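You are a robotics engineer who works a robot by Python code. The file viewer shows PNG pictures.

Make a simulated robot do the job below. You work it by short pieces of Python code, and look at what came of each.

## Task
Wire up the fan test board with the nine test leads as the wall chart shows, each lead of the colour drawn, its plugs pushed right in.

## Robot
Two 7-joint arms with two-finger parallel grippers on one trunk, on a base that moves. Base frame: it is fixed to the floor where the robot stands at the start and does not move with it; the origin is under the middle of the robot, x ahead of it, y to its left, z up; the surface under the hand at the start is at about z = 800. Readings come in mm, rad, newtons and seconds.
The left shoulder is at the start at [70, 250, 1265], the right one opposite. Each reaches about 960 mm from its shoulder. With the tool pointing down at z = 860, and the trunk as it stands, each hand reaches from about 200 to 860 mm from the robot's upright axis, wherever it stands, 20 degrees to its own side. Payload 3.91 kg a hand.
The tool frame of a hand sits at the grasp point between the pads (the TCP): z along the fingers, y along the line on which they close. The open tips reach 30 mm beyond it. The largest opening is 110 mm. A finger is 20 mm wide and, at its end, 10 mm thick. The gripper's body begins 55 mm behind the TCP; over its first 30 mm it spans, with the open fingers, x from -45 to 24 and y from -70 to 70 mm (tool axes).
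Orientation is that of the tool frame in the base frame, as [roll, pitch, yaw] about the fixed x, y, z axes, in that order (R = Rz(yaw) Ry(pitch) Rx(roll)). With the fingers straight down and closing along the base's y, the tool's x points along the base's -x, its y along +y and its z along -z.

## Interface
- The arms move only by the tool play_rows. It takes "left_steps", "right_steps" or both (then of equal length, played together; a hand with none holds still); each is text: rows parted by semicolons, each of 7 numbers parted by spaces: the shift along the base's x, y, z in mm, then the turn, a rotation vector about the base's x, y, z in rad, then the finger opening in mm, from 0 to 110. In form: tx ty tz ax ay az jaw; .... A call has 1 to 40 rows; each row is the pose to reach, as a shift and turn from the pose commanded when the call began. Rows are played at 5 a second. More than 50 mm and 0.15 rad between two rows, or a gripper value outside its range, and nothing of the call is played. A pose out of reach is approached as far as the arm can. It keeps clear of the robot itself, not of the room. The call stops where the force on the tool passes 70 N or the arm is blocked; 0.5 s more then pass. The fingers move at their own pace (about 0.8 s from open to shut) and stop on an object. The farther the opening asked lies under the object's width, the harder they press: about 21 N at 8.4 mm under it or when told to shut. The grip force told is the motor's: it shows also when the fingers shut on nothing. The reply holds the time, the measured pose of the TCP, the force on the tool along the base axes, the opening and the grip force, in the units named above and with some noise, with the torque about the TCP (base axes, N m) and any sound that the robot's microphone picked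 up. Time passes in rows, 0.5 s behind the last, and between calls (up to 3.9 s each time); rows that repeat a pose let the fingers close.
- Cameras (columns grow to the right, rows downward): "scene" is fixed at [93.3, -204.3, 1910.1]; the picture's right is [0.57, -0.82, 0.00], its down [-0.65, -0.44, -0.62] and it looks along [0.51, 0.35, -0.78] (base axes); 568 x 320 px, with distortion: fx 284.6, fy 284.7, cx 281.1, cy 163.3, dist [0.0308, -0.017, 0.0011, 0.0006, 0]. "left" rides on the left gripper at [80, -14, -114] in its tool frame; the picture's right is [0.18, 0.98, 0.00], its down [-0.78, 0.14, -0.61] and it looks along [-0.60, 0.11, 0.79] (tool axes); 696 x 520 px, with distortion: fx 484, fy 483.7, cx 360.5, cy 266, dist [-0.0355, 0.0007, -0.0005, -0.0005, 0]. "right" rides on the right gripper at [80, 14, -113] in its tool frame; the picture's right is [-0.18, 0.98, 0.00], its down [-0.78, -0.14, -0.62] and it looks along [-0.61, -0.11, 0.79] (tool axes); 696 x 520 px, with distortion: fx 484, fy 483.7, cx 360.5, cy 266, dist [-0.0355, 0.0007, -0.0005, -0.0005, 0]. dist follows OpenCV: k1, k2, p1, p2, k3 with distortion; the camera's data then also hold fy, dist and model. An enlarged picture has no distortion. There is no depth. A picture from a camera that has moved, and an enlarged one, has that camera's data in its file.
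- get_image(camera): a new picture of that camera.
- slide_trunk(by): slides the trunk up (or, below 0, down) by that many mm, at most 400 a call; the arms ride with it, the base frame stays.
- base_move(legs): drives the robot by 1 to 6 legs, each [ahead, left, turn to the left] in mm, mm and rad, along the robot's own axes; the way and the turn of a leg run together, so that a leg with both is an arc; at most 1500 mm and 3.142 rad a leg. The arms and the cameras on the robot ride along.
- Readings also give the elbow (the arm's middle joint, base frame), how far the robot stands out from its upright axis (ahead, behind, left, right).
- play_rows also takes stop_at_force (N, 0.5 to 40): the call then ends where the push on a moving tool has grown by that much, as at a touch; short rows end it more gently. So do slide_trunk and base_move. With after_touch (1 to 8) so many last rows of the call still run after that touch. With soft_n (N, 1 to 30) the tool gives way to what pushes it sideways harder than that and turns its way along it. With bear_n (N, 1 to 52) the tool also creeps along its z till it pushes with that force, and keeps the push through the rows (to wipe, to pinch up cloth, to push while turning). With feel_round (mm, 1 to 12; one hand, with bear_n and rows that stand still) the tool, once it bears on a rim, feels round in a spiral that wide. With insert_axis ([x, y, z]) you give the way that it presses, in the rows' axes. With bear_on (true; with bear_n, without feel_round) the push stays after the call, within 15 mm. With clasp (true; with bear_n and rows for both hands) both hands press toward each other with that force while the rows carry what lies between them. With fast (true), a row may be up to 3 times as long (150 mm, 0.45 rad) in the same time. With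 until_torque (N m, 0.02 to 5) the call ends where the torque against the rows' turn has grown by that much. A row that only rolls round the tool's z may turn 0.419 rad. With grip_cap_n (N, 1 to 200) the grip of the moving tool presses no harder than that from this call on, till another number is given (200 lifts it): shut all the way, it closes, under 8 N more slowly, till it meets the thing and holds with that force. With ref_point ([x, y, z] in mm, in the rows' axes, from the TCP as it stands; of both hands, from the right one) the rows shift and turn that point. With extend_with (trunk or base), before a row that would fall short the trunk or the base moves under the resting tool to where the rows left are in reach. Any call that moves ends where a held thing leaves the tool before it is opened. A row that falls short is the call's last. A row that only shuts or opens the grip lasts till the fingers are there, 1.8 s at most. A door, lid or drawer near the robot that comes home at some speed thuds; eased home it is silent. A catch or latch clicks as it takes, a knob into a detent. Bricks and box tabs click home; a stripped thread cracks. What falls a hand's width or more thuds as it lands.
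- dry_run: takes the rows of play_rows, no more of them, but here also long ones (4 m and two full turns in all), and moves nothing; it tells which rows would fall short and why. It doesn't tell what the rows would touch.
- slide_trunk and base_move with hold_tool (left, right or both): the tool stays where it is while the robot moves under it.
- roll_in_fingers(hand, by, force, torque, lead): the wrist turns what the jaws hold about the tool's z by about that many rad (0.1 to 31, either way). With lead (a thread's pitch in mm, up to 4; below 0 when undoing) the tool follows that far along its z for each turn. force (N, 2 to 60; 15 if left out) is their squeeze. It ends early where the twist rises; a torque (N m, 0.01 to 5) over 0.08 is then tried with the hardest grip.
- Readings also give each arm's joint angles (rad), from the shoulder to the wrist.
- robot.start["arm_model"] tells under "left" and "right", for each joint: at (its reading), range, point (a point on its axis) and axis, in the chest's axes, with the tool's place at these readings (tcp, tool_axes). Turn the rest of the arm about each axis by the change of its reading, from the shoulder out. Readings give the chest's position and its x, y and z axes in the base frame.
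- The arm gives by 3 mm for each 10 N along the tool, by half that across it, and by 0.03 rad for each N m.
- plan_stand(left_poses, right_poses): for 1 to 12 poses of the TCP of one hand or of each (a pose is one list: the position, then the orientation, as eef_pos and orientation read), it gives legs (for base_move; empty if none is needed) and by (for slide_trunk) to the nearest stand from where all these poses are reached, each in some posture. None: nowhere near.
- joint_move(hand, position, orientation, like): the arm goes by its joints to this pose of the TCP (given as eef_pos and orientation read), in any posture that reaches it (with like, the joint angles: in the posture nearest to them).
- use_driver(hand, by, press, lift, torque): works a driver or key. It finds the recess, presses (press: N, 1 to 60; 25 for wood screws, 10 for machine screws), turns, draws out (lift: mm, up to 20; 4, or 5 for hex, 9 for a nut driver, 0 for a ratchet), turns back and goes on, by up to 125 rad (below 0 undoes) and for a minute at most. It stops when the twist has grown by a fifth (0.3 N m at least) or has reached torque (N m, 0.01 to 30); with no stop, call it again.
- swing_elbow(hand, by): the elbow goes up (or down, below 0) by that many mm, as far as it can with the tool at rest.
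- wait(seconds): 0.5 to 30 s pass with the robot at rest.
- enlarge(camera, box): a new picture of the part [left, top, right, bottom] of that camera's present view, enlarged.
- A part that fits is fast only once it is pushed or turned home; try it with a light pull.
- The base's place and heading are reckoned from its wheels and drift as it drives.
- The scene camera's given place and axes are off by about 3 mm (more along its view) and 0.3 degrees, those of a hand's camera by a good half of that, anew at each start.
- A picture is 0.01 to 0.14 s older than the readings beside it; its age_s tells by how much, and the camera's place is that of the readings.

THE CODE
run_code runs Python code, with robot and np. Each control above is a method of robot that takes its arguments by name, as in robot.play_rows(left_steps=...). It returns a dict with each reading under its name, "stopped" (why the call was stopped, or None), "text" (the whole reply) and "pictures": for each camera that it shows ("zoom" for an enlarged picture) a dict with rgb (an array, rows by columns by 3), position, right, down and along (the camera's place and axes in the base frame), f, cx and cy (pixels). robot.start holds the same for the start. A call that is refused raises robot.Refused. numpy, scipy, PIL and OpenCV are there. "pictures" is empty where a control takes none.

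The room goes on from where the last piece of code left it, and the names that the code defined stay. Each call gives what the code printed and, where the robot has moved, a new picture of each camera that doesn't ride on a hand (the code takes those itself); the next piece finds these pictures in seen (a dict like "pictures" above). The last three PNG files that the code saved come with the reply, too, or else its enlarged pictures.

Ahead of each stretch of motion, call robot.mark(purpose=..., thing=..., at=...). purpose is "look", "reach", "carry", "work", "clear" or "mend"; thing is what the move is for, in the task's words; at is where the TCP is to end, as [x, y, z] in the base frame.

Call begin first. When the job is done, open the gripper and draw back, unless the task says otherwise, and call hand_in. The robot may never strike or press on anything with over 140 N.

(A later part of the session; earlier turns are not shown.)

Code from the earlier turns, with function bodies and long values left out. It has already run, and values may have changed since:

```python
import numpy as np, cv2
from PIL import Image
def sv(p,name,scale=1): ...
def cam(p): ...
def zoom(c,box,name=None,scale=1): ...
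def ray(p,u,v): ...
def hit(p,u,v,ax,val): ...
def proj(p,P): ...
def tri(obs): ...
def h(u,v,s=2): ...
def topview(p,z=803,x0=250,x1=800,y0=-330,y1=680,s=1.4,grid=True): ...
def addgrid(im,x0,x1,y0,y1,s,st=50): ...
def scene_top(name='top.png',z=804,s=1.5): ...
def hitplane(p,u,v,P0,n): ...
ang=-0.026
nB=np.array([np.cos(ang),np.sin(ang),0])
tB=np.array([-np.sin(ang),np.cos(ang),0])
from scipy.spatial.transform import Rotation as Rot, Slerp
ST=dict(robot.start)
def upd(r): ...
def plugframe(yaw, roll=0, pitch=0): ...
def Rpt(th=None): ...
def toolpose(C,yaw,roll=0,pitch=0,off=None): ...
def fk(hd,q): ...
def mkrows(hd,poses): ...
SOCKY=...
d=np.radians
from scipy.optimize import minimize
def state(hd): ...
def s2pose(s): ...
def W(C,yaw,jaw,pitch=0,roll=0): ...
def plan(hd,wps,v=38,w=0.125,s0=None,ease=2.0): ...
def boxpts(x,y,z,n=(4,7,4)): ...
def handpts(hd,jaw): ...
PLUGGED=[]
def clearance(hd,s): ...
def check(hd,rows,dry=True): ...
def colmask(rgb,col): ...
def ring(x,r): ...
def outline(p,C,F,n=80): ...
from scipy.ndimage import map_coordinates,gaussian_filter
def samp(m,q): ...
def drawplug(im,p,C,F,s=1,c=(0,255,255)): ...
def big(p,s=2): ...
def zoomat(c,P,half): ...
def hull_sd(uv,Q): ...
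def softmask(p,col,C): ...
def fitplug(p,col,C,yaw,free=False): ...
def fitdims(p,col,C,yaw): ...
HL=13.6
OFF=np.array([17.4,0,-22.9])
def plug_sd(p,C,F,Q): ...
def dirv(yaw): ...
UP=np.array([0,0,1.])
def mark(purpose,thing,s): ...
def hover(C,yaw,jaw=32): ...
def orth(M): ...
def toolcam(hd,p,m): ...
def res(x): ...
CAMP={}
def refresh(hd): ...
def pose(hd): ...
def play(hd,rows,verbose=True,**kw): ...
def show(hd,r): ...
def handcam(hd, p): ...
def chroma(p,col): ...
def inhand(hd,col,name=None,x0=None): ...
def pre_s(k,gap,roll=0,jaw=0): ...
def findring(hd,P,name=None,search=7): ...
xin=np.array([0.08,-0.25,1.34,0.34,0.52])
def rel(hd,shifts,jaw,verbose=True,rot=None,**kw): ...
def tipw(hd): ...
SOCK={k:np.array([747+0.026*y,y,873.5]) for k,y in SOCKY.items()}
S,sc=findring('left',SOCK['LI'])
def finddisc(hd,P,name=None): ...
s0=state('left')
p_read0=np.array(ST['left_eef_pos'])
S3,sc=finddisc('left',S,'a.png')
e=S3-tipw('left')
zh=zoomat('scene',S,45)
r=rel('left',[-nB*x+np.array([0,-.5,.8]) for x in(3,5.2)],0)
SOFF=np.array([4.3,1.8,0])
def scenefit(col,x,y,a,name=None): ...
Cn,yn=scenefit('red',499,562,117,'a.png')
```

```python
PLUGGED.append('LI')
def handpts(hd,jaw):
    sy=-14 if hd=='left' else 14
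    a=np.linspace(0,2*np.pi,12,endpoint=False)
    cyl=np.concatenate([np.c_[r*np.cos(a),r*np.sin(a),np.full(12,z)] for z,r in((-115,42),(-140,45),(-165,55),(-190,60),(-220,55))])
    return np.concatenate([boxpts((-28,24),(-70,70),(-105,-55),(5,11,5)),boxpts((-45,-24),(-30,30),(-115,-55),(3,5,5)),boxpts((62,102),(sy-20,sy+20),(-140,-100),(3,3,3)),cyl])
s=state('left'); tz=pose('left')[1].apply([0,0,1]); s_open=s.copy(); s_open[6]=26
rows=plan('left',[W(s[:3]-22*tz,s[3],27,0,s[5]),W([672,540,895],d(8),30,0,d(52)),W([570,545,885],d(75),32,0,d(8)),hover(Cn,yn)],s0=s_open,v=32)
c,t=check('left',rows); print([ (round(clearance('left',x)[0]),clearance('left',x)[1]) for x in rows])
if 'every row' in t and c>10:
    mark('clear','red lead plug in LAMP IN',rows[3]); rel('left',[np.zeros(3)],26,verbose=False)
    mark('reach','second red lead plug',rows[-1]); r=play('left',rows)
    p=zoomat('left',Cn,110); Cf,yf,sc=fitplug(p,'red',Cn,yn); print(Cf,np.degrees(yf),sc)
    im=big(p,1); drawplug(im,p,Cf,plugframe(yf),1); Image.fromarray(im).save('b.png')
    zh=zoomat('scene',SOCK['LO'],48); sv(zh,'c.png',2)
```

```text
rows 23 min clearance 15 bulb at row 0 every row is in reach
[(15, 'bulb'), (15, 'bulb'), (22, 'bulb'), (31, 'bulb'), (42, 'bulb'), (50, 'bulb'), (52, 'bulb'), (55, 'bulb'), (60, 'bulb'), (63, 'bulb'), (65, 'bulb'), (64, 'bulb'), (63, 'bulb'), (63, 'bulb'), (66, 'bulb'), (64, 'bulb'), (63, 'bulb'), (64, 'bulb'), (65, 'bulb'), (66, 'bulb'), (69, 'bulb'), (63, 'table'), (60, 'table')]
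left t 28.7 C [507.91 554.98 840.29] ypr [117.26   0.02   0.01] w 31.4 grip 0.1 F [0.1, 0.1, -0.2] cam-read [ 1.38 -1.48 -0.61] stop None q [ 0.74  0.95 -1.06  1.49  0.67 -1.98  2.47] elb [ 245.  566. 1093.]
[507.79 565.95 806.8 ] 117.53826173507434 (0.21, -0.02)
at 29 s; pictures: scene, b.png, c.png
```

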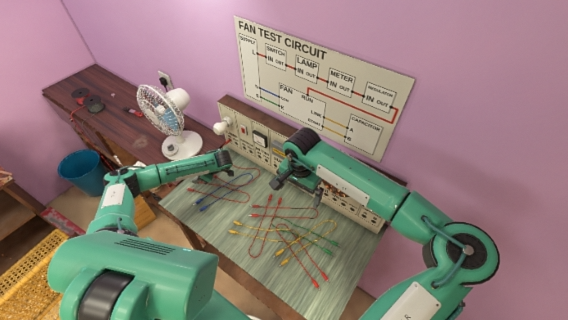

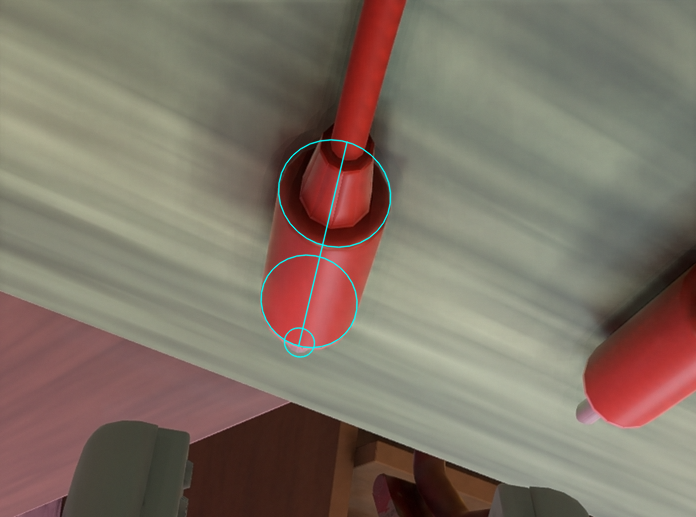

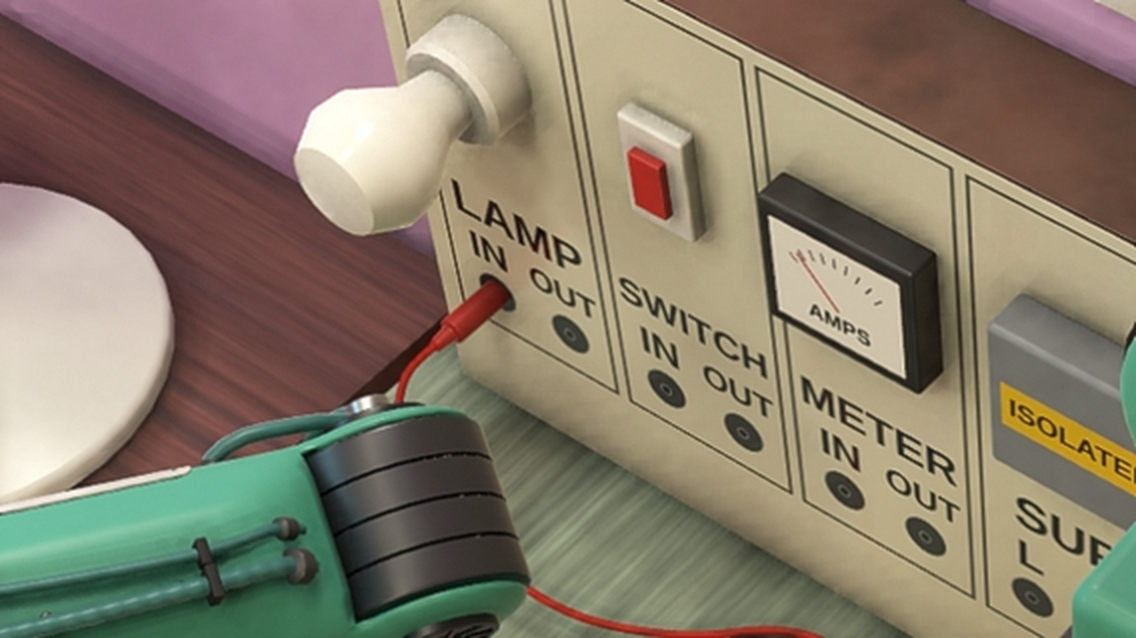

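```python
ZP=806.9
def hoverfit(hd,col,Cs,ys,name=None,usescene=True):
    # plug place relative to the hand, from the hand camera, blended with the scene estimate along the plug
    s=state(hd); dz=(pose(hd)[0]-np.array(ST[hd+'_eef_pos']))
    p=zoomat(hd,Cs,110); zc=ZP+0.5*(dz[2]+0.4)
    Cf,yf,sc=fitplug(p,col,[Cs[0],Cs[1],zc],ys)
    al=(Cs+0.5*dz-Cf)@dirv(yf)
    print('hover fit',Cf,round(np.degrees(yf),1),sc,'scene along diff %.1f lateral %.1f'%(al,(Cs+0.5*dz-Cf)@dirv(yf+np.pi/2)))
    if name:
        im=big(p,1); drawplug(im,p,Cf,plugframe(yf),1); Image.fromarray(im).save(name)
    if usescene and abs(al)<6: Cf=Cf+0.5*al*dirv(yf)
    return Cf,yf
def grab(hd,col,Cf,yf,jaw=28,name='a.png',close=True):
    global xin
    s=state(hd); D=Cf-0.7*dirv(yf)-1.2*UP-s[:3]; dyaw=(yf-s[3]+np.pi)%(2*np.pi)-np.pi
    if abs(dyaw)<d(1.0): dyaw=0
    piv=-(plugframe(s[3]+dyaw).apply(OFF)-plugframe(s[3]).apply(OFF)); Hh=np.r_[D[:2],0]+piv; h0=-D[2]
    hs=[h0-(h0-3)*a for a in(.12,.3,.48,.65,.8,.92,1)]; fr=[.15,.38,.6,.78,.92,1,1]
    hs+=list(3-0.8*np.arange(1,10)); fr+=[1]*9
    r=rel(hd,[Hh*f+UP*(x-h0) for f,x in zip(fr,hs)],jaw,rot=[[0,0,dyaw*f] for f in fr],stop_at_force=2.5,verbose=False)
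    print('touch: C',state(hd)[:3],'read z',ST[hd+'_eef_pos'][2]-22.9,'F',r[hd+'_force'],(r['stopped'] or 'NO TOUCH')[:20])
    if not close: return r
    r=rel(hd,[UP*0.3],0,verbose=False); print('grip',r[hd+'_width'],r[hd+'_grasp_force'],r[hd+'_force'])
    xin=inhand(hd,col,name); return r
Cf,yf=hoverfit('left','red',Cn,yn)
mark('reach','second red lead plug',W(Cf,yf,0)); r=grab('left','red',Cf,yf)
```

```text
hover fit [507.78 565.96 806.8 ] 117.5 (0.21, -0.02) scene along diff 0.3 lateral 3.2
touch: C [508.36 566.41 804.43] read z 804.7 F [-0.6, 1.4, 3.1] stopped in row 13 (l
grip 11.1 20.5 [-0.1, 0.8, 0.1]
in hand: centre [-20.12  -2.61   6.75] yaw,pitch [0.34 2.29] tip [ 6.46 -2.45  5.68] n 35 rms 0.24
at 33 s; pictures: scene, a.png
```

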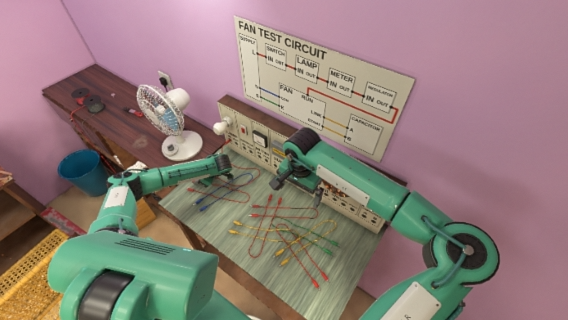

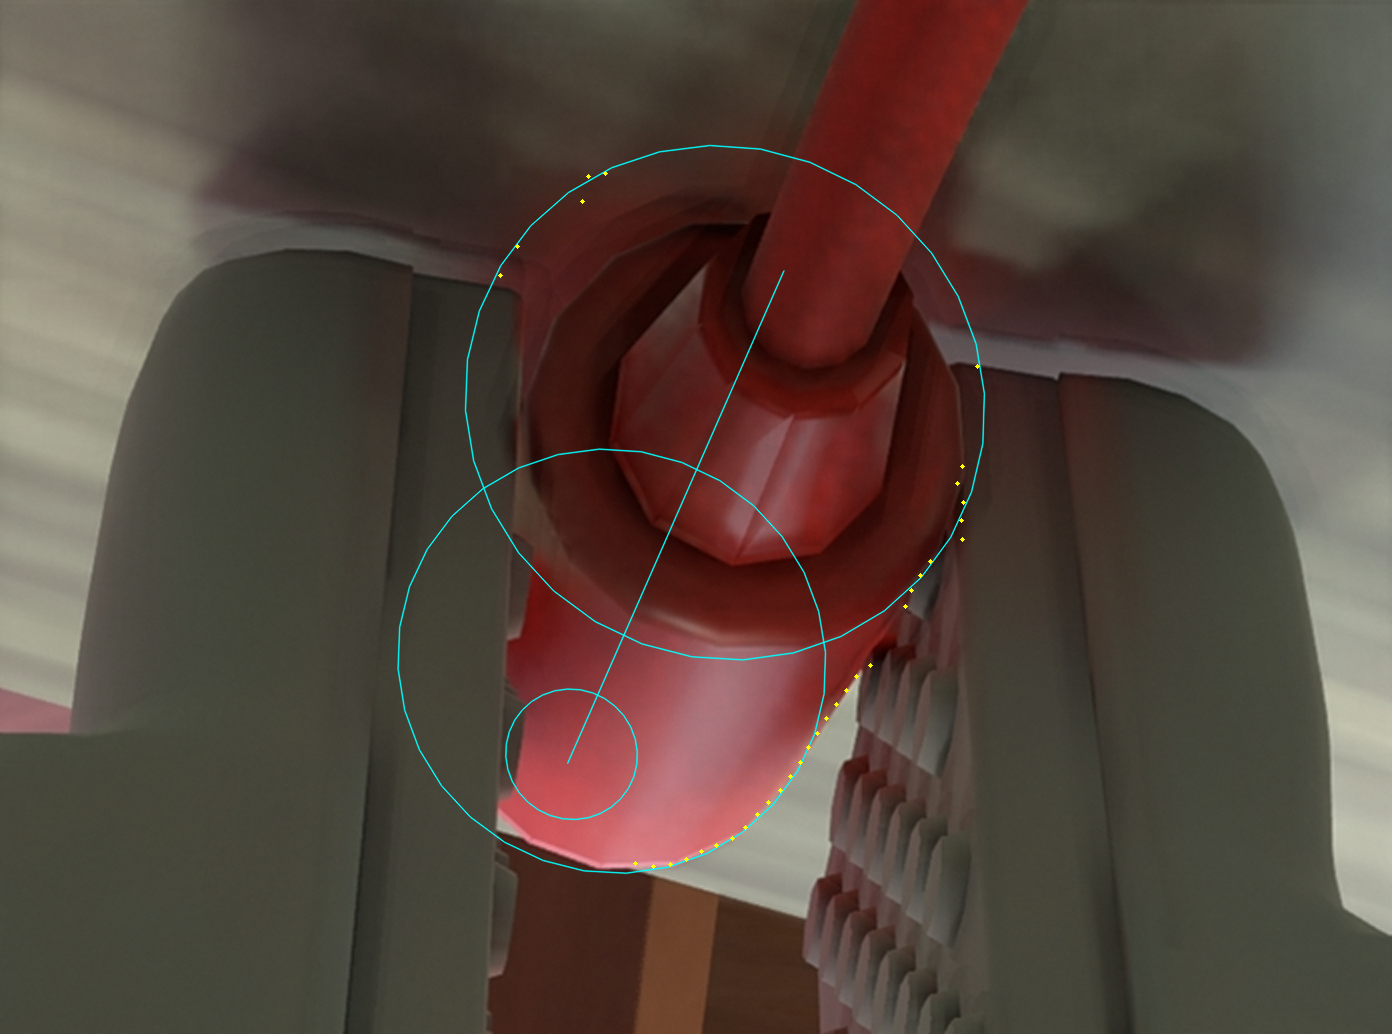

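```python
XIN0={'left':np.array([0.0,-0.25,1.3,0.3,0.5]),'right':np.array([0.0,0.,1.3,0.,0.5])}
def inhand(hd,col,name=None,x0=None):
    c=robot.get_image(camera=hd)['pictures'][hd]; u,v=proj(handcam(hd,c),np.zeros(3))[0]
    p=zoom(hd,[int(u-62),int(v-46),int(u+62),int(v+46)]); q=handcam(hd,p); x0=XIN0[hd] if x0 is None else np.array(x0,float)
    I=np.log(np.asarray(p['rgb']).astype(float)+12); sy=-1 if hd=='left' else 1; w=ST[hd+'_width']/2
    fg=proj(q,Rpt().apply(boxpts((-10,10),(sy*(w-0.3),sy*(w+10)),(0,30),(2,2,2)))-OFF)
    def FC(x): return plugframe(d(x[3]),0,d(x[4])),np.array(x[:3])
    a=np.linspace(0,2*np.pi,90,endpoint=False); cs=np.c_[0*a,np.cos(a),np.sin(a)]
    upm=np.sin(a)>-0.15; low=(np.sin(a)<0.1)&(np.sin(a)>-0.85)
    X=np.r_[(cs*5.88+[HL,0,0])[upm],(cs*5.9+[-HL,0,0])[low],(cs*3.85+[-HL,0,0])[np.sin(a)>-0.3],(cs*2.6+[-HL-10.6,0,0])[np.sin(a)>0]]
    N=np.r_[cs[upm],cs[low],cs[np.sin(a)>-0.3],cs[np.sin(a)>0]]
    F,C=FC(x0); k=hull_sd(fg,proj(q,F.apply(X)+C))>3; X,N=X[k],N[k]
    x=x0.copy()
    for sg,e in((5,0.35),(2.5,0.2),(1.3,0.12)):
        G=[gaussian_filter(I[...,i],sg) for i in range(3)]
        def cost(x):
            F,C=FC(x); A=proj(q,F.apply(X+e*N)+C);B=proj(q,F.apply(X-e*N)+C)
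            g=np.sqrt(sum((samp(gi,A)-samp(gi,B))**2 for gi in G)); g=np.sqrt(g+0.01)
            return -g.mean()*150+0.5*(((x-x0)/np.array([2.5,0.5,0.45,1.2,2.5]))**2).sum()
        starts=[x] if sg<5 else [x0+[dx,0,0,0,0] for dx in(-3,0,3)]
        r=min([minimize(cost,xx,method='Nelder-Mead',options=dict(initial_simplex=np.r_[[xx],xx+np.diag([1,.3,.3,.6,1])*sg/4],xatol=0.02,fatol=0.005)) for xx in starts],key=lambda r:r.fun); x=r.x
    F,C=FC(x); im=big(p,1); drawplug(im,q,C,F,1)
    for e in proj(q,F.apply(X)+C): cv2.circle(im,tuple(np.round(e).astype(int)),1,(255,255,0),-1)
    if name: Image.fromarray(im).save(name)
    print('in hand: centre',C,'yaw,pitch',x[3:],'tip',C+F.apply([HL+13,0,0]),'score %.1f'%r.fun)
    return x
xin=inhand('left','red','a.png')
SOCK={k:np.array([745.0+0.026*y,y,873.6]) for k,y in SOCKY.items()}; PB=np.array([745.,0,870])
s=state('left')
rows=plan('left',[W(s[:3]+[2,-2,30],d(112),0),W([590,545,875],d(50),0,0,d(18)),W([672,525,875],d(8),0,0,d(43)),pre_s('LO',14,46)],v=32)
c,t=check('left',rows); print([ (round(clearance('left',x)[0]),clearance('left',x)[1]) for x in rows])
if 'every row' in t and c>10 and abs(xin[0])<3:
    mark('carry','second red lead plug to LAMP OUT',rows[-1]); r=play('left',rows)
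    S,sc=findring('left',SOCK['LO'],'b.png'); e=S-tipw('left'); print(S,sc,'gap',e@nB,'lat',e-(e@nB)*nB)
```

```text
in hand: centre [ 2.56 -0.12  0.6 ] yaw,pitch [-0.69 -1.17] tip [29.15 -0.44  1.14] score -103.1
rows 21 min clearance 15 bulb at row 20 every row is in reach
[(34, 'table'), (56, 'table'), (66, 'table'), (73, 'table'), (77, 'bulb'), (78, 'bulb'), (79, 'bulb'), (81, 'bulb'), (80, 'bulb'), (77, 'bulb'), (76, 'bulb'), (76, 'bulb'), (75, 'bulb'), (71, 'bulb'), (66, 'bulb'), (62, 'bulb'), (58, 'bulb'), (44, 'bulb'), (27, 'bulb'), (15, 'bulb'), (15, 'bulb')]
left t 37.1 C [716.41 523.26 872.37] ypr [-1.45  0.38 46.28] w 11.2 grip 21.1 F [1.1, 0.1, -0.7] cam-read [-1.69  0.75 -2.19] stop None q [ 1.01  1.   -1.51  1.52  0.07 -1.03  0.81] elb [ 270.  578. 1141.]
[758.59 522.58 872.98] 9.1 gap 13.023102913352716 lat [0.04 1.53 0.33]
at 37 s; pictures: scene, a.png, b.png
```

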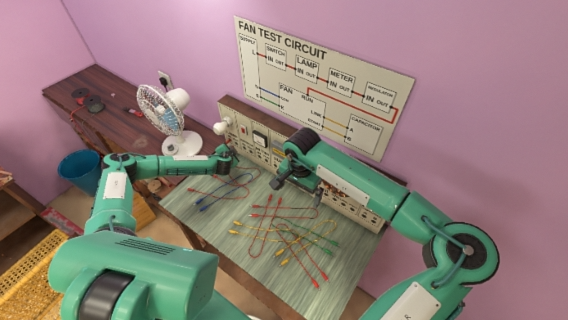

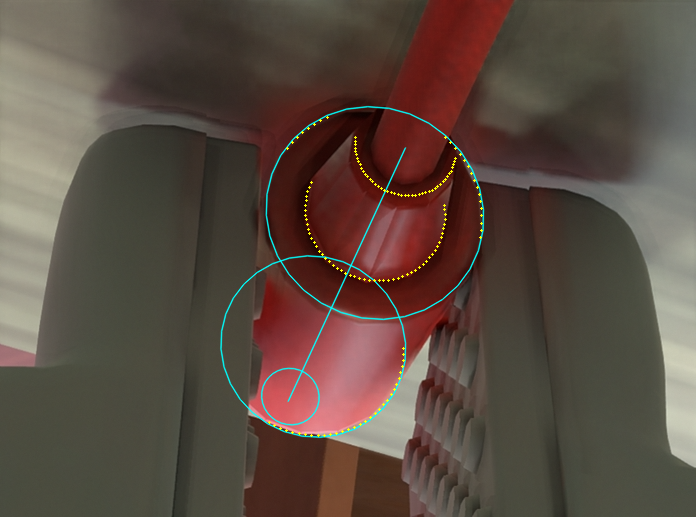

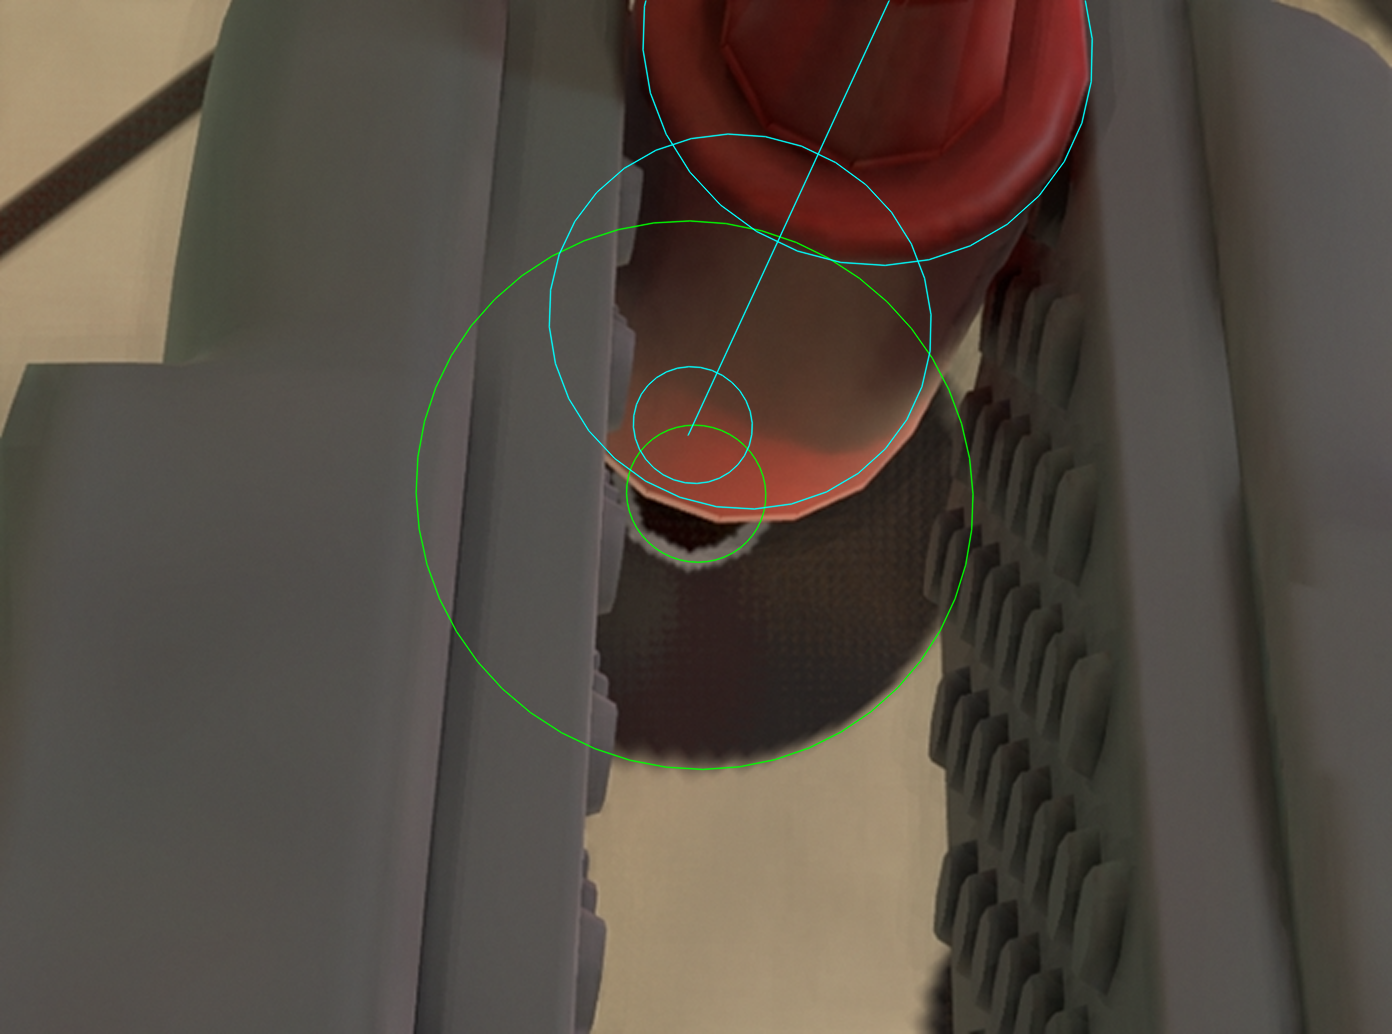

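```python
def inhand(hd,col,name=None,x0=None,sc=1):
    c=robot.get_image(camera=hd)['pictures'][hd]; u,v=proj(handcam(hd,c),np.zeros(3))[0]
    p=zoom(hd,[int(u-62),int(v-46),int(u+62),int(v+46)]); q=handcam(hd,p); x0=XIN0[hd] if x0 is None else np.array(x0,float)
    I=np.log(np.asarray(p['rgb']).astype(float)+12); sy=-1 if hd=='left' else 1; w=ST[hd+'_width']/2
    fg=proj(q,Rpt().apply(boxpts((-10,10),(sy*(w-0.3),sy*(w+10)),(0,30),(2,2,2)))-OFF)
    def FC(x): return plugframe(d(x[3]),0,d(x[4])),np.array(x[:3])
    a=np.linspace(0,2*np.pi,90,endpoint=False); cs=np.c_[0*a,np.cos(a),np.sin(a)]
    upm=np.sin(a)>-0.15; low=(np.sin(a)<0.1)&(np.sin(a)>-0.85); m3=np.sin(a)>-0.3
    X=np.r_[(cs*5.88+[HL,0,0])[upm],(cs*5.9+[-HL,0,0])[low],(cs*3.8+[-HL,0,0])[m3]]
    N=np.r_[cs[upm],cs[low],cs[m3]]
    F,C=FC(x0); k=hull_sd(fg,proj(q,F.apply(X)+C))>3; X,N=X[k],N[k]
    x=x0.copy()
    for sg,e in((5,0.35),(2.5,0.2),(1.5,0.14)):
        G=[gaussian_filter(I[...,i],sg) for i in range(3)]
        def cost(x):
            F,C=FC(x); A=proj(q,F.apply(X+e*N)+C);B=proj(q,F.apply(X-e*N)+C)
            g=np.sqrt(sum((samp(gi,A)-samp(gi,B))**2 for gi in G)); g=np.sqrt(g+0.01)
            return -g.mean()*80+0.5*(((x-x0)/np.array([2.5,0.4,0.3,1.0,2.5]))**2).sum()
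        starts=[x] if sg<5 else [x0+[dx,0,0,0,dp] for dx,dp in((-3,0),(0,0),(3,0),(0,-3),(0,3))]
        r=min([minimize(cost,xx,method='Nelder-Mead',options=dict(initial_simplex=np.r_[[xx],xx+np.diag([1,.3,.3,.6,1])*sg/4],xatol=0.02,fatol=0.005)) for xx in starts],key=lambda r:r.fun); x=r.x
    F,C=FC(x); im=big(p,sc)
    for e in proj(q,F.apply(X)+C): cv2.circle(im,tuple(np.round((e+.5)*sc-.5).astype(int)),1,(255,255,0),-1)
    if name: Image.fromarray(im).save(name)
    print('in hand: centre',C,'yaw,pitch',x[3:],'tip',C+F.apply([HL+13,0,0]),'score %.1f'%r.fun)
    return x
xin=inhand('left','red','a.png',sc=2)
e=S-tipw('left'); print(S,sc,'gap',e@nB,'lat',e-(e@nB)*nB)
```

```text
in hand: centre [ 0.74 -0.24  1.36] yaw,pitch [ 0.1 -2.3] tip [27.32 -0.19  2.43] score -66.5
[758.59 522.58 872.98] 9.1 gap 14.846179147896173 lat [ 0.06  2.28 -0.75]
at 37 s; pictures: a.png
```

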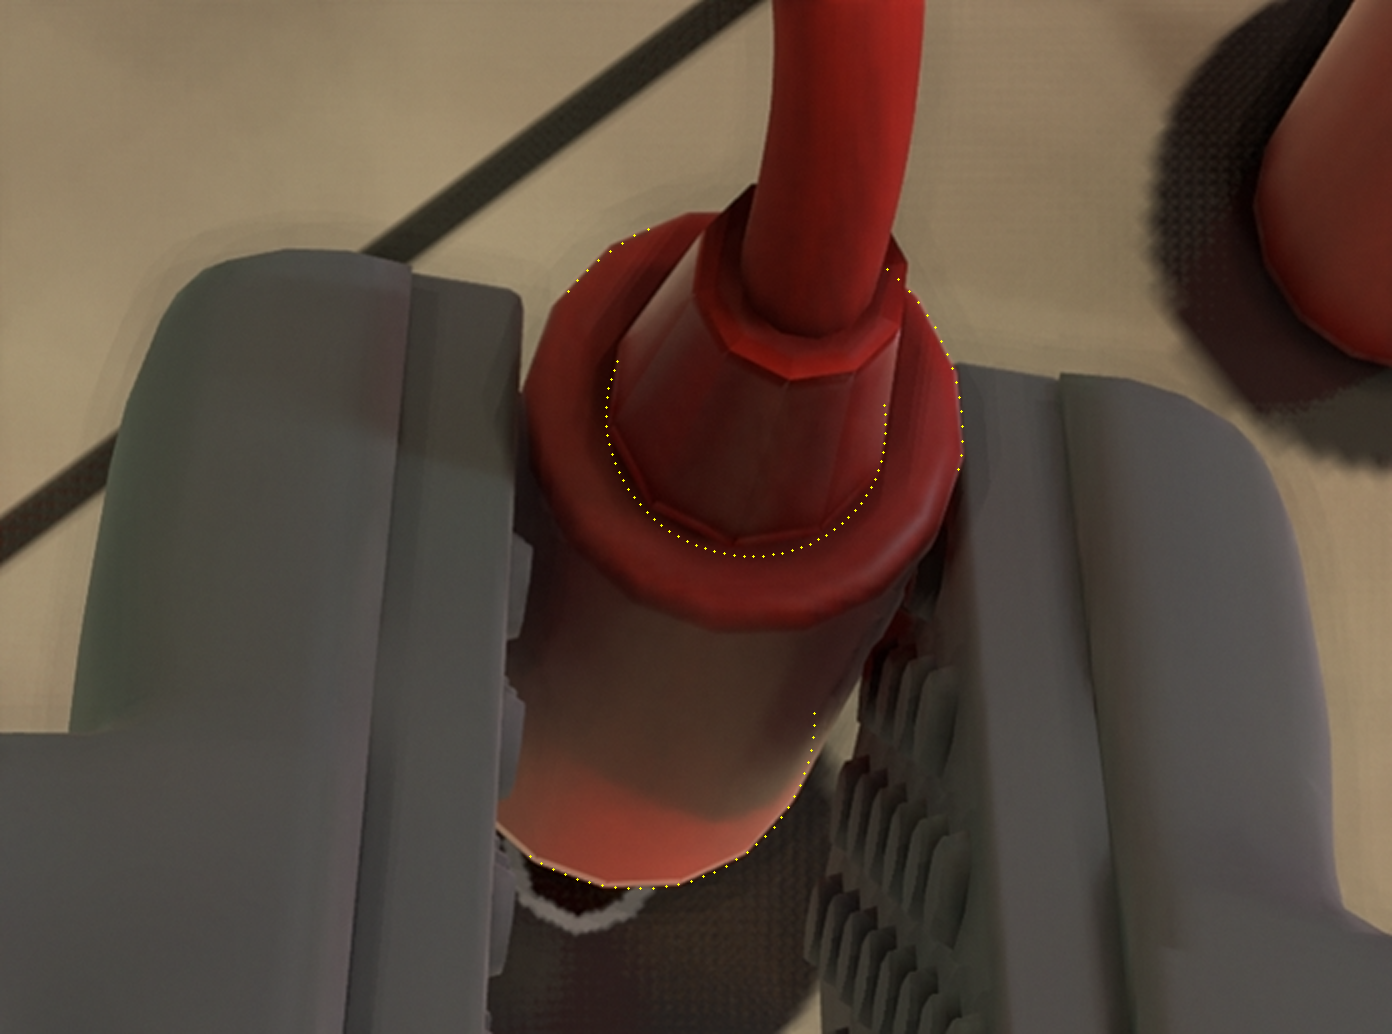

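```python
p=zoomat('left',SOCK['LI']-10*nB,55); im=big(p,2)
a=np.linspace(0,2*np.pi,60); E=np.outer(np.cos(a),tB)+np.outer(np.sin(a),UP)
SL=S+41*tB
cv2.polylines(im,[np.round(((proj(p,SL+10*E)+.5)*2-.5)*16).astype('int32')],True,(0,255,0),1,cv2.LINE_AA,4)
drawplug(im,p,SL-HL*nB,plugframe(ang),2); Image.fromarray(im).save('a.png')
sv(CAMP['left'][2],'b.png',2)
im=big(zh,2); cv2.polylines(im,[np.round(((proj(zh,hitplane(zh,*h(491,294),PB,nB)+10*E)+.5)*2-.5)*16).astype('int32')],True,(0,255,0),1,cv2.LINE_AA,4)
SLs=hitplane(zh,*h(570,332),PB,nB)+41*tB; drawplug(im,zh,SLs-HL*nB,plugframe(ang),2); Image.fromarray(cv2.resize(im[220:420,380:640],None,fx=4,fy=4,interpolation=cv2.INTER_CUBIC)).save('c.png')
```

```text
at 37 s; pictures: a.png, b.png, c.png
```

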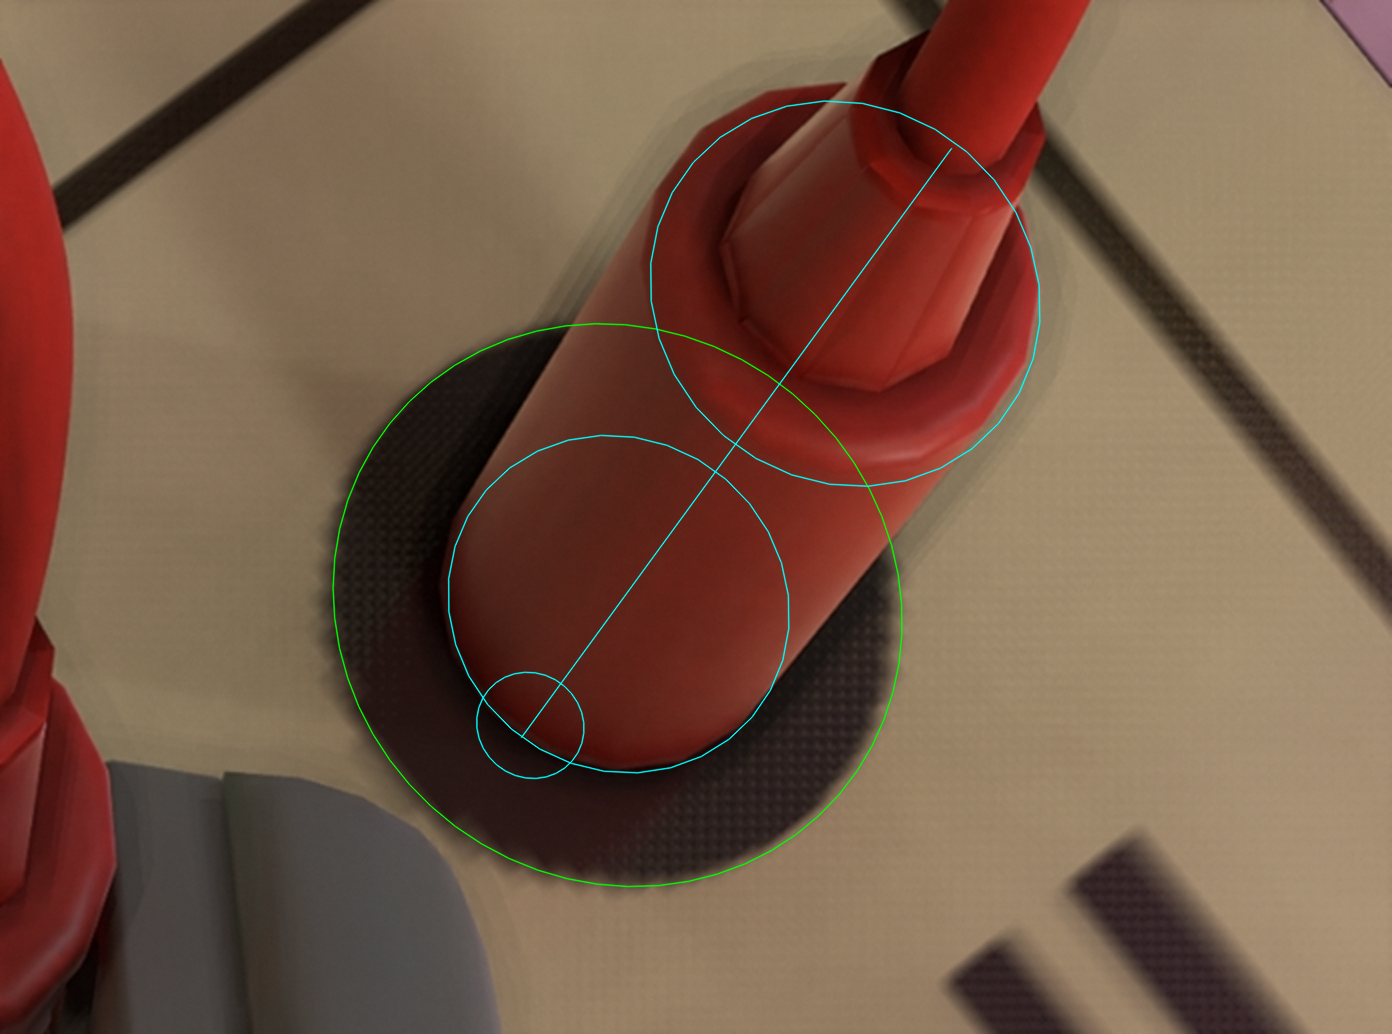

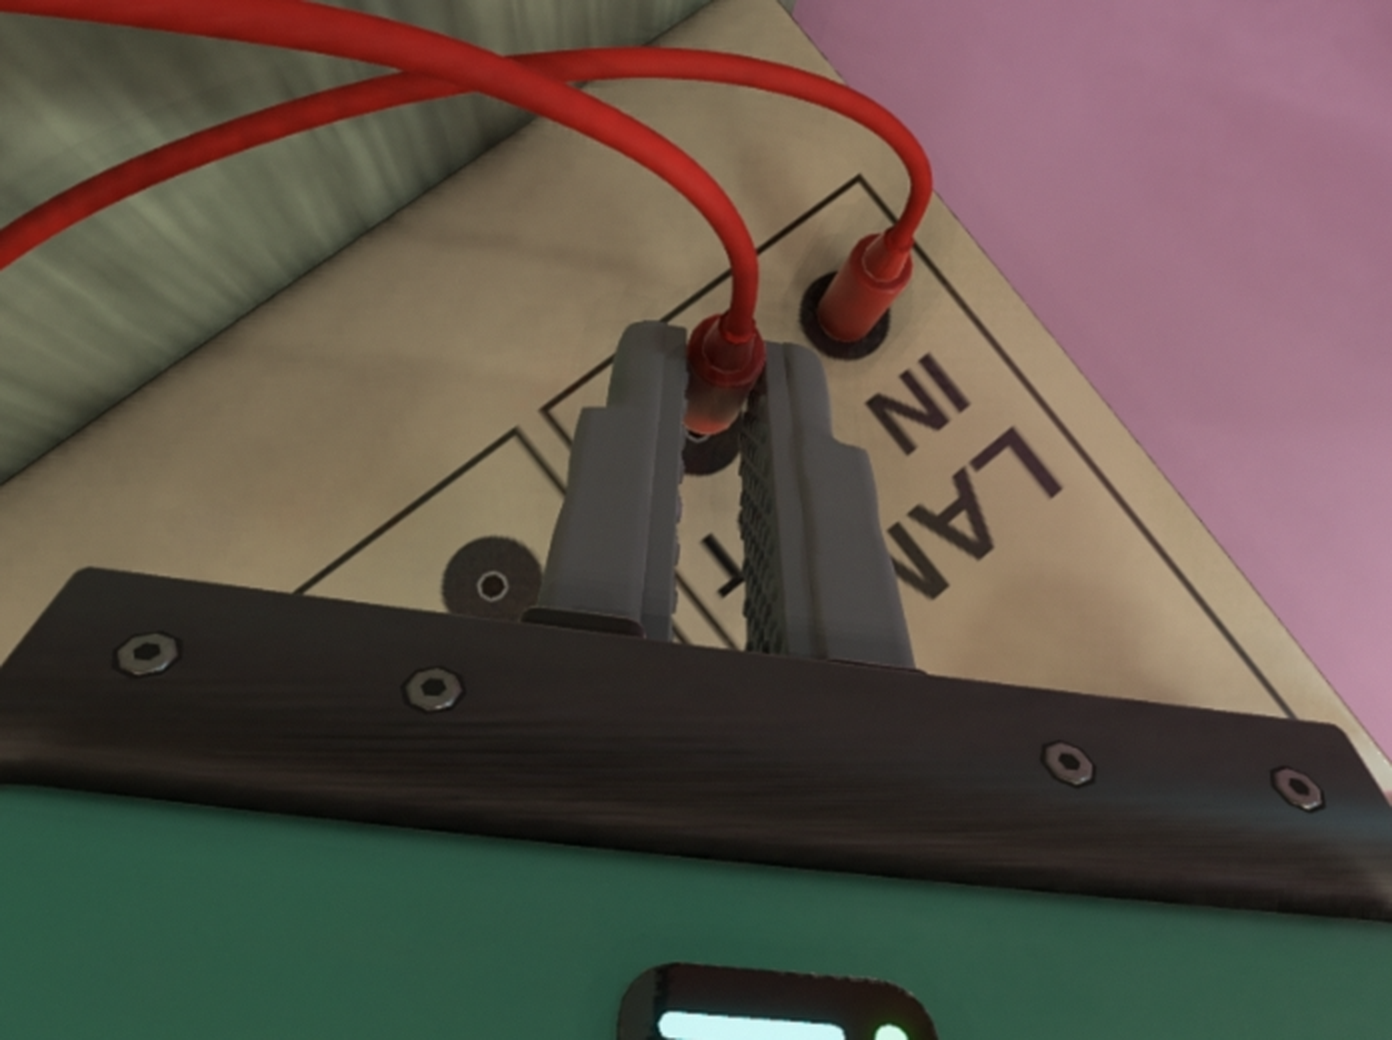

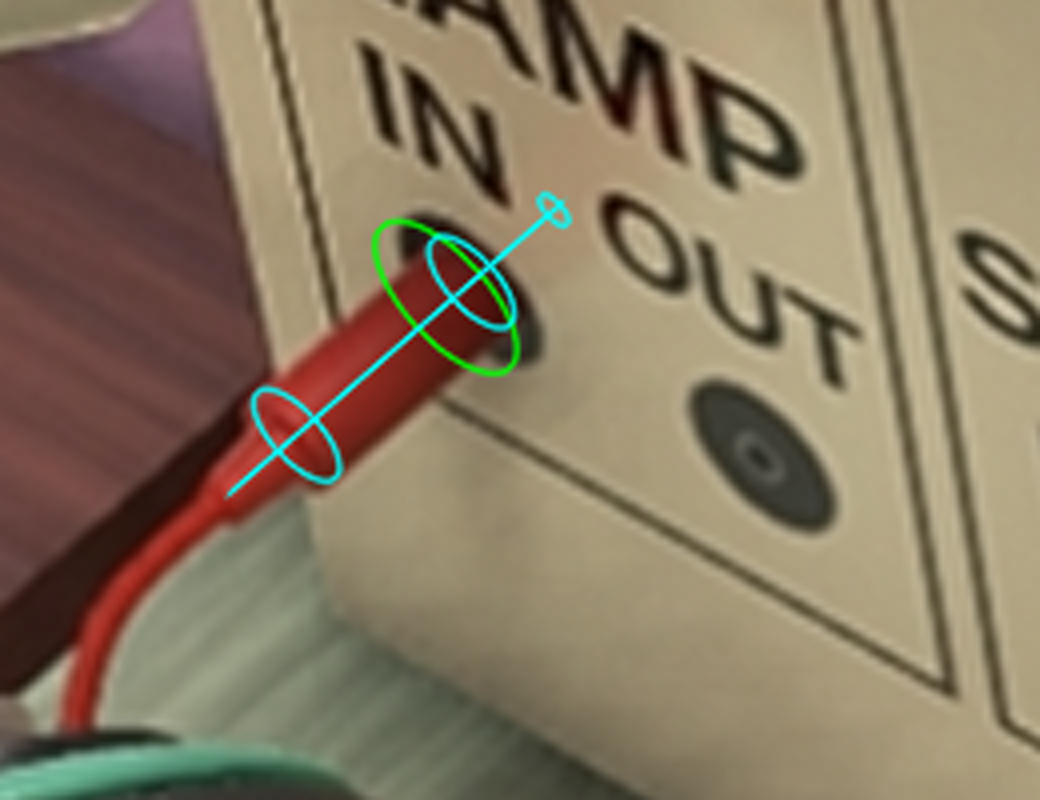

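```python
def plugaxis(hd):
    s=state(hd); return (plugframe(s[3],s[5],s[4])*plugframe(d(xin[3]),0,d(xin[4]))).apply([1,0,0])
INS={}
def enter(hd,S,depth=4.5):
    tip=tipw(hd); e=S-tip; gap=e@nB; latc=e-gap*nB
    w=np.cross(plugaxis(hd),nB)
    if np.linalg.norm(w)<d(0.9): w=0*w
    arm=tip-pose(hd)[0]; corr=latc-(Rot.from_rotvec(w).apply(arm)-arm)
    print('gap %.1f'%gap,'lat',latc,'turn',np.degrees(w))
    fr=[.3,.7,1,1]; al=[(gap-3)*a for a in(.2,.5,.8,1)]
    n=int(np.ceil((3+depth)/1.9)); al+=list(gap-3+(3+depth)*np.arange(1,n+1)/n); fr+=[1]*n
    r=rel(hd,[corr*f+nB*a for f,a in zip(fr,al)],0,rot=[w*f for f in fr],stop_at_force=10,verbose=False)
    F=np.array(r[hd+'_force']); print('entered: F',F,'tip depth %.1f'%((tipw(hd)-S)@nB),r['stopped'],[l for l in r['text'].split('\n') if 'heard' in l])
    INS['depth']=depth
    return r['stopped'] is None and abs(F@nB)<5.5
def pushhome(hd,S,extra=9.5):
    D=13-INS['depth']+extra; n=int(np.ceil(D/2.2))
    r=rel(hd,[nB*D*i/n for i in range(1,n+1)],0,stop_at_force=30,verbose=False)
    F=np.array(r[hd+'_force']); heard=[l for l in r['text'].split('\n') if 'heard' in l]
    print('pushed: F',F,'tip depth %.1f'%((tipw(hd)-S)@nB),r['stopped'],heard); return F,any('snap' in l for l in heard)
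def pull(hd,F,S):
    f=-F@nB; D=max(0,f)/2.3+1.0; latf=F-(F@nB)*nB
    r=rel(hd,[-nB*D*a for a in(.3,.7,1)],0,verbose=False); print('pull: F',r[hd+'_force'],'tip depth %.1f'%((tipw(hd)-S)@nB),[l for l in r['text'].split('\n') if 'heard' in l])
def insert(hd,k,S,thing):
    s=state(hd); mark('work',thing,W(S-HL*nB,ang,0,0,s[5]))
    if not enter(hd,S): finddisc(hd,S,'a.png'); return False
    F,snap=pushhome(hd,S)
    finddisc(hd,S,'a.png')
    if snap: pull(hd,F,S); PLUGGED.append(k)
    return snap
ok=insert('left','LO',S,'second red lead plug into LAMP OUT')
scene_top()
```

```text
gap 14.8 lat [ 0.06  2.28 -0.75] turn [0.03 1.28 1.55]
entered: F [-3.8 -0.6  2.1] tip depth 4.4 None []
pushed: F [-26.7  -3.2   3.4] tip depth 12.1 None ['heard: snap']
pull: F [6.5, 0.4, -1.9] tip depth 11.3 []
at 43 s; pictures: scene, a.png, top.png
```

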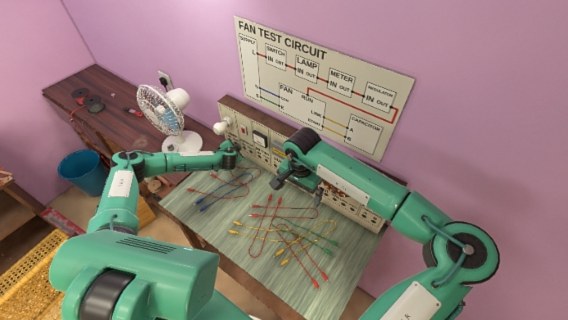

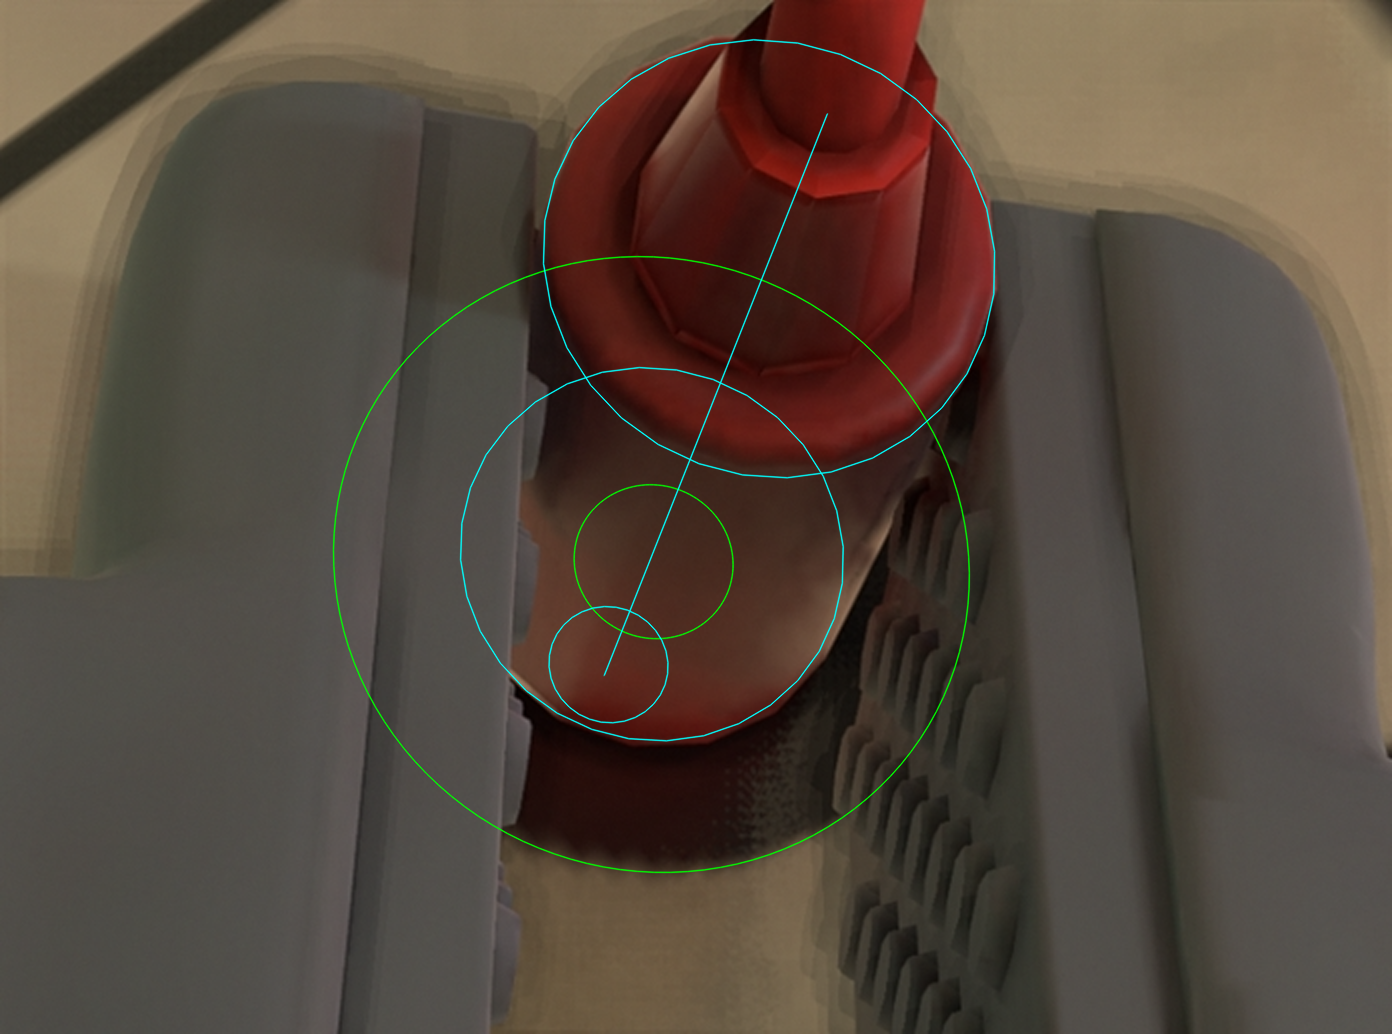

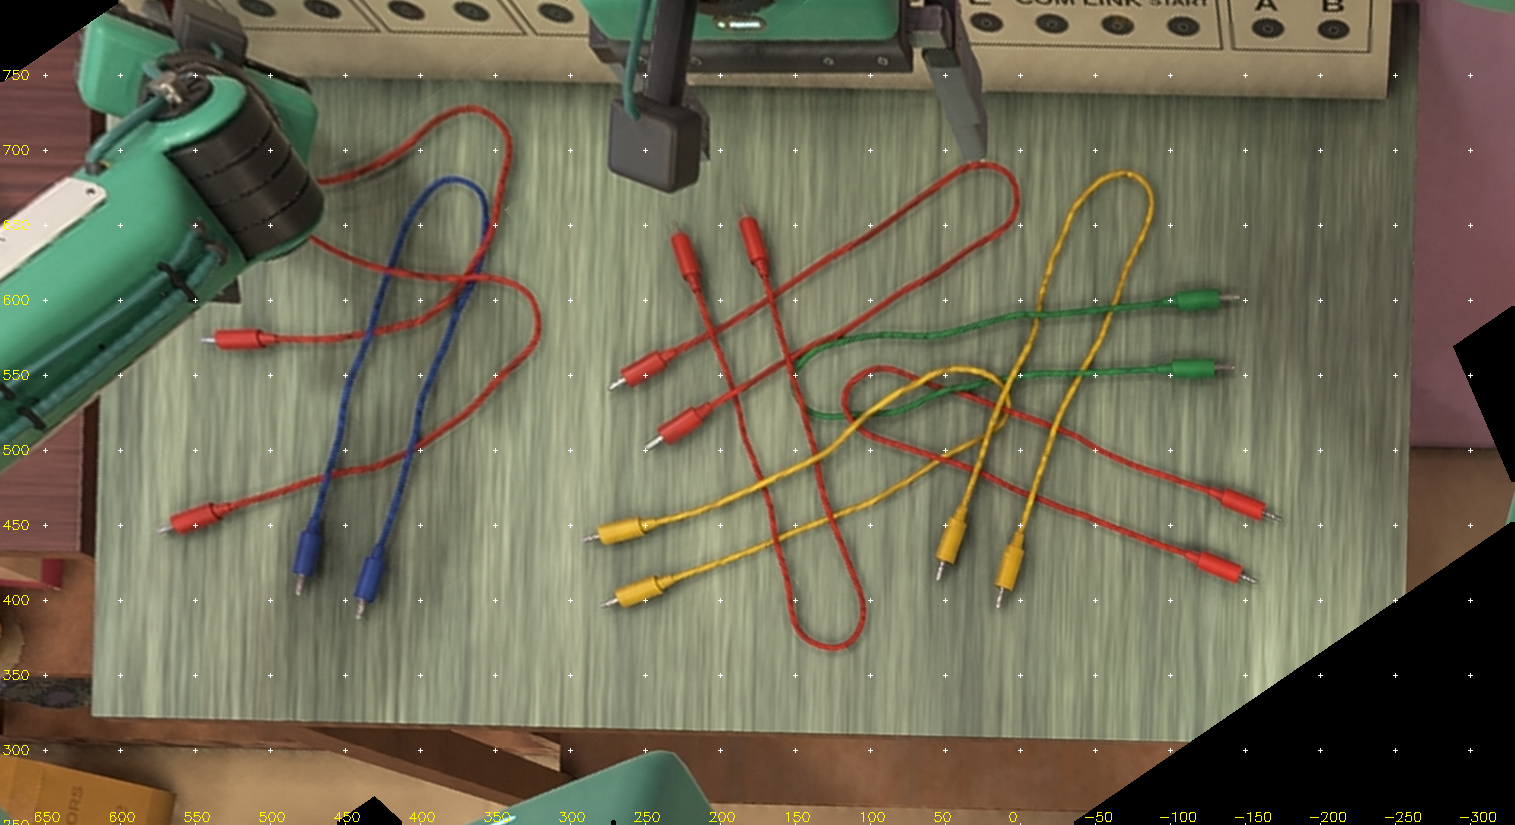

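```python
def pull(hd,F,S):
    f=-F@nB; D=max(0,f)/2.55+0.7
    r=rel(hd,[-nB*D*a for a in(.3,.7,1)],0,verbose=False); print('pull: F',r[hd+'_force'],'tip depth %.1f'%((tipw(hd)-S)@nB),[l for l in r['text'].split('\n') if 'heard' in l])
def leave_plan(hd,mids,end,v=34):
    s=state(hd); tz=pose(hd)[1].apply([0,0,1]); s_open=s.copy(); s_open[6]=26
    return plan(hd,[W(s[:3]-24*tz,s[3],27,0,s[5])]+mids+[end],s0=s_open,v=v)
def leave_go(hd,rows,thing0,thing1,purpose='reach'):
    mark('clear',thing0,rows[min(2,len(rows)-1)]); rel(hd,[np.zeros(3)],26,verbose=False)
    mark(purpose,thing1,rows[-1]); return play(hd,rows)
def okpath(hd,rows,lim=8):
    c,t=check(hd,rows); return 'every row' in t and c>lim
def sight(hd,k,name='b.png'):
    global xin
    xin=inhand(hd,None,'a.png',x0=np.r_[xin[:3],XIN0[hd][3:]])
    S,sc=findring(hd,SOCK[k],name); e=S-tipw(hd); print(k,S,'score',sc,'gap %.1f'%(e@nB),'lat',e-(e@nB)*nB); return S,sc
SOFF=np.array([5.3,1.8,0])
Cn,yn=scenefit('red',575,520,92)
rows=leave_plan('left',[W([665,512,895],d(15),30,0,d(32)),W([605,510,875],d(70),32,0,d(4))],hover(Cn,yn))
if okpath('left',rows):
    leave_go('left',rows,'second red lead plug in LAMP OUT','first red lead, free plug')
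    Cf,yf=hoverfit('left','red',Cn,yn,'b.png')
    if np.linalg.norm(Cf-Cn)<7: r=grab('left','red',Cf,yf)
```

```text
plug [579.88 522.15 806.8 ] 91.1 (0.13, 0.19)
rows 18 min clearance 8 row at row 0 every row is in reach
at 43 s; pictures: scene, 293_zoom.png
```

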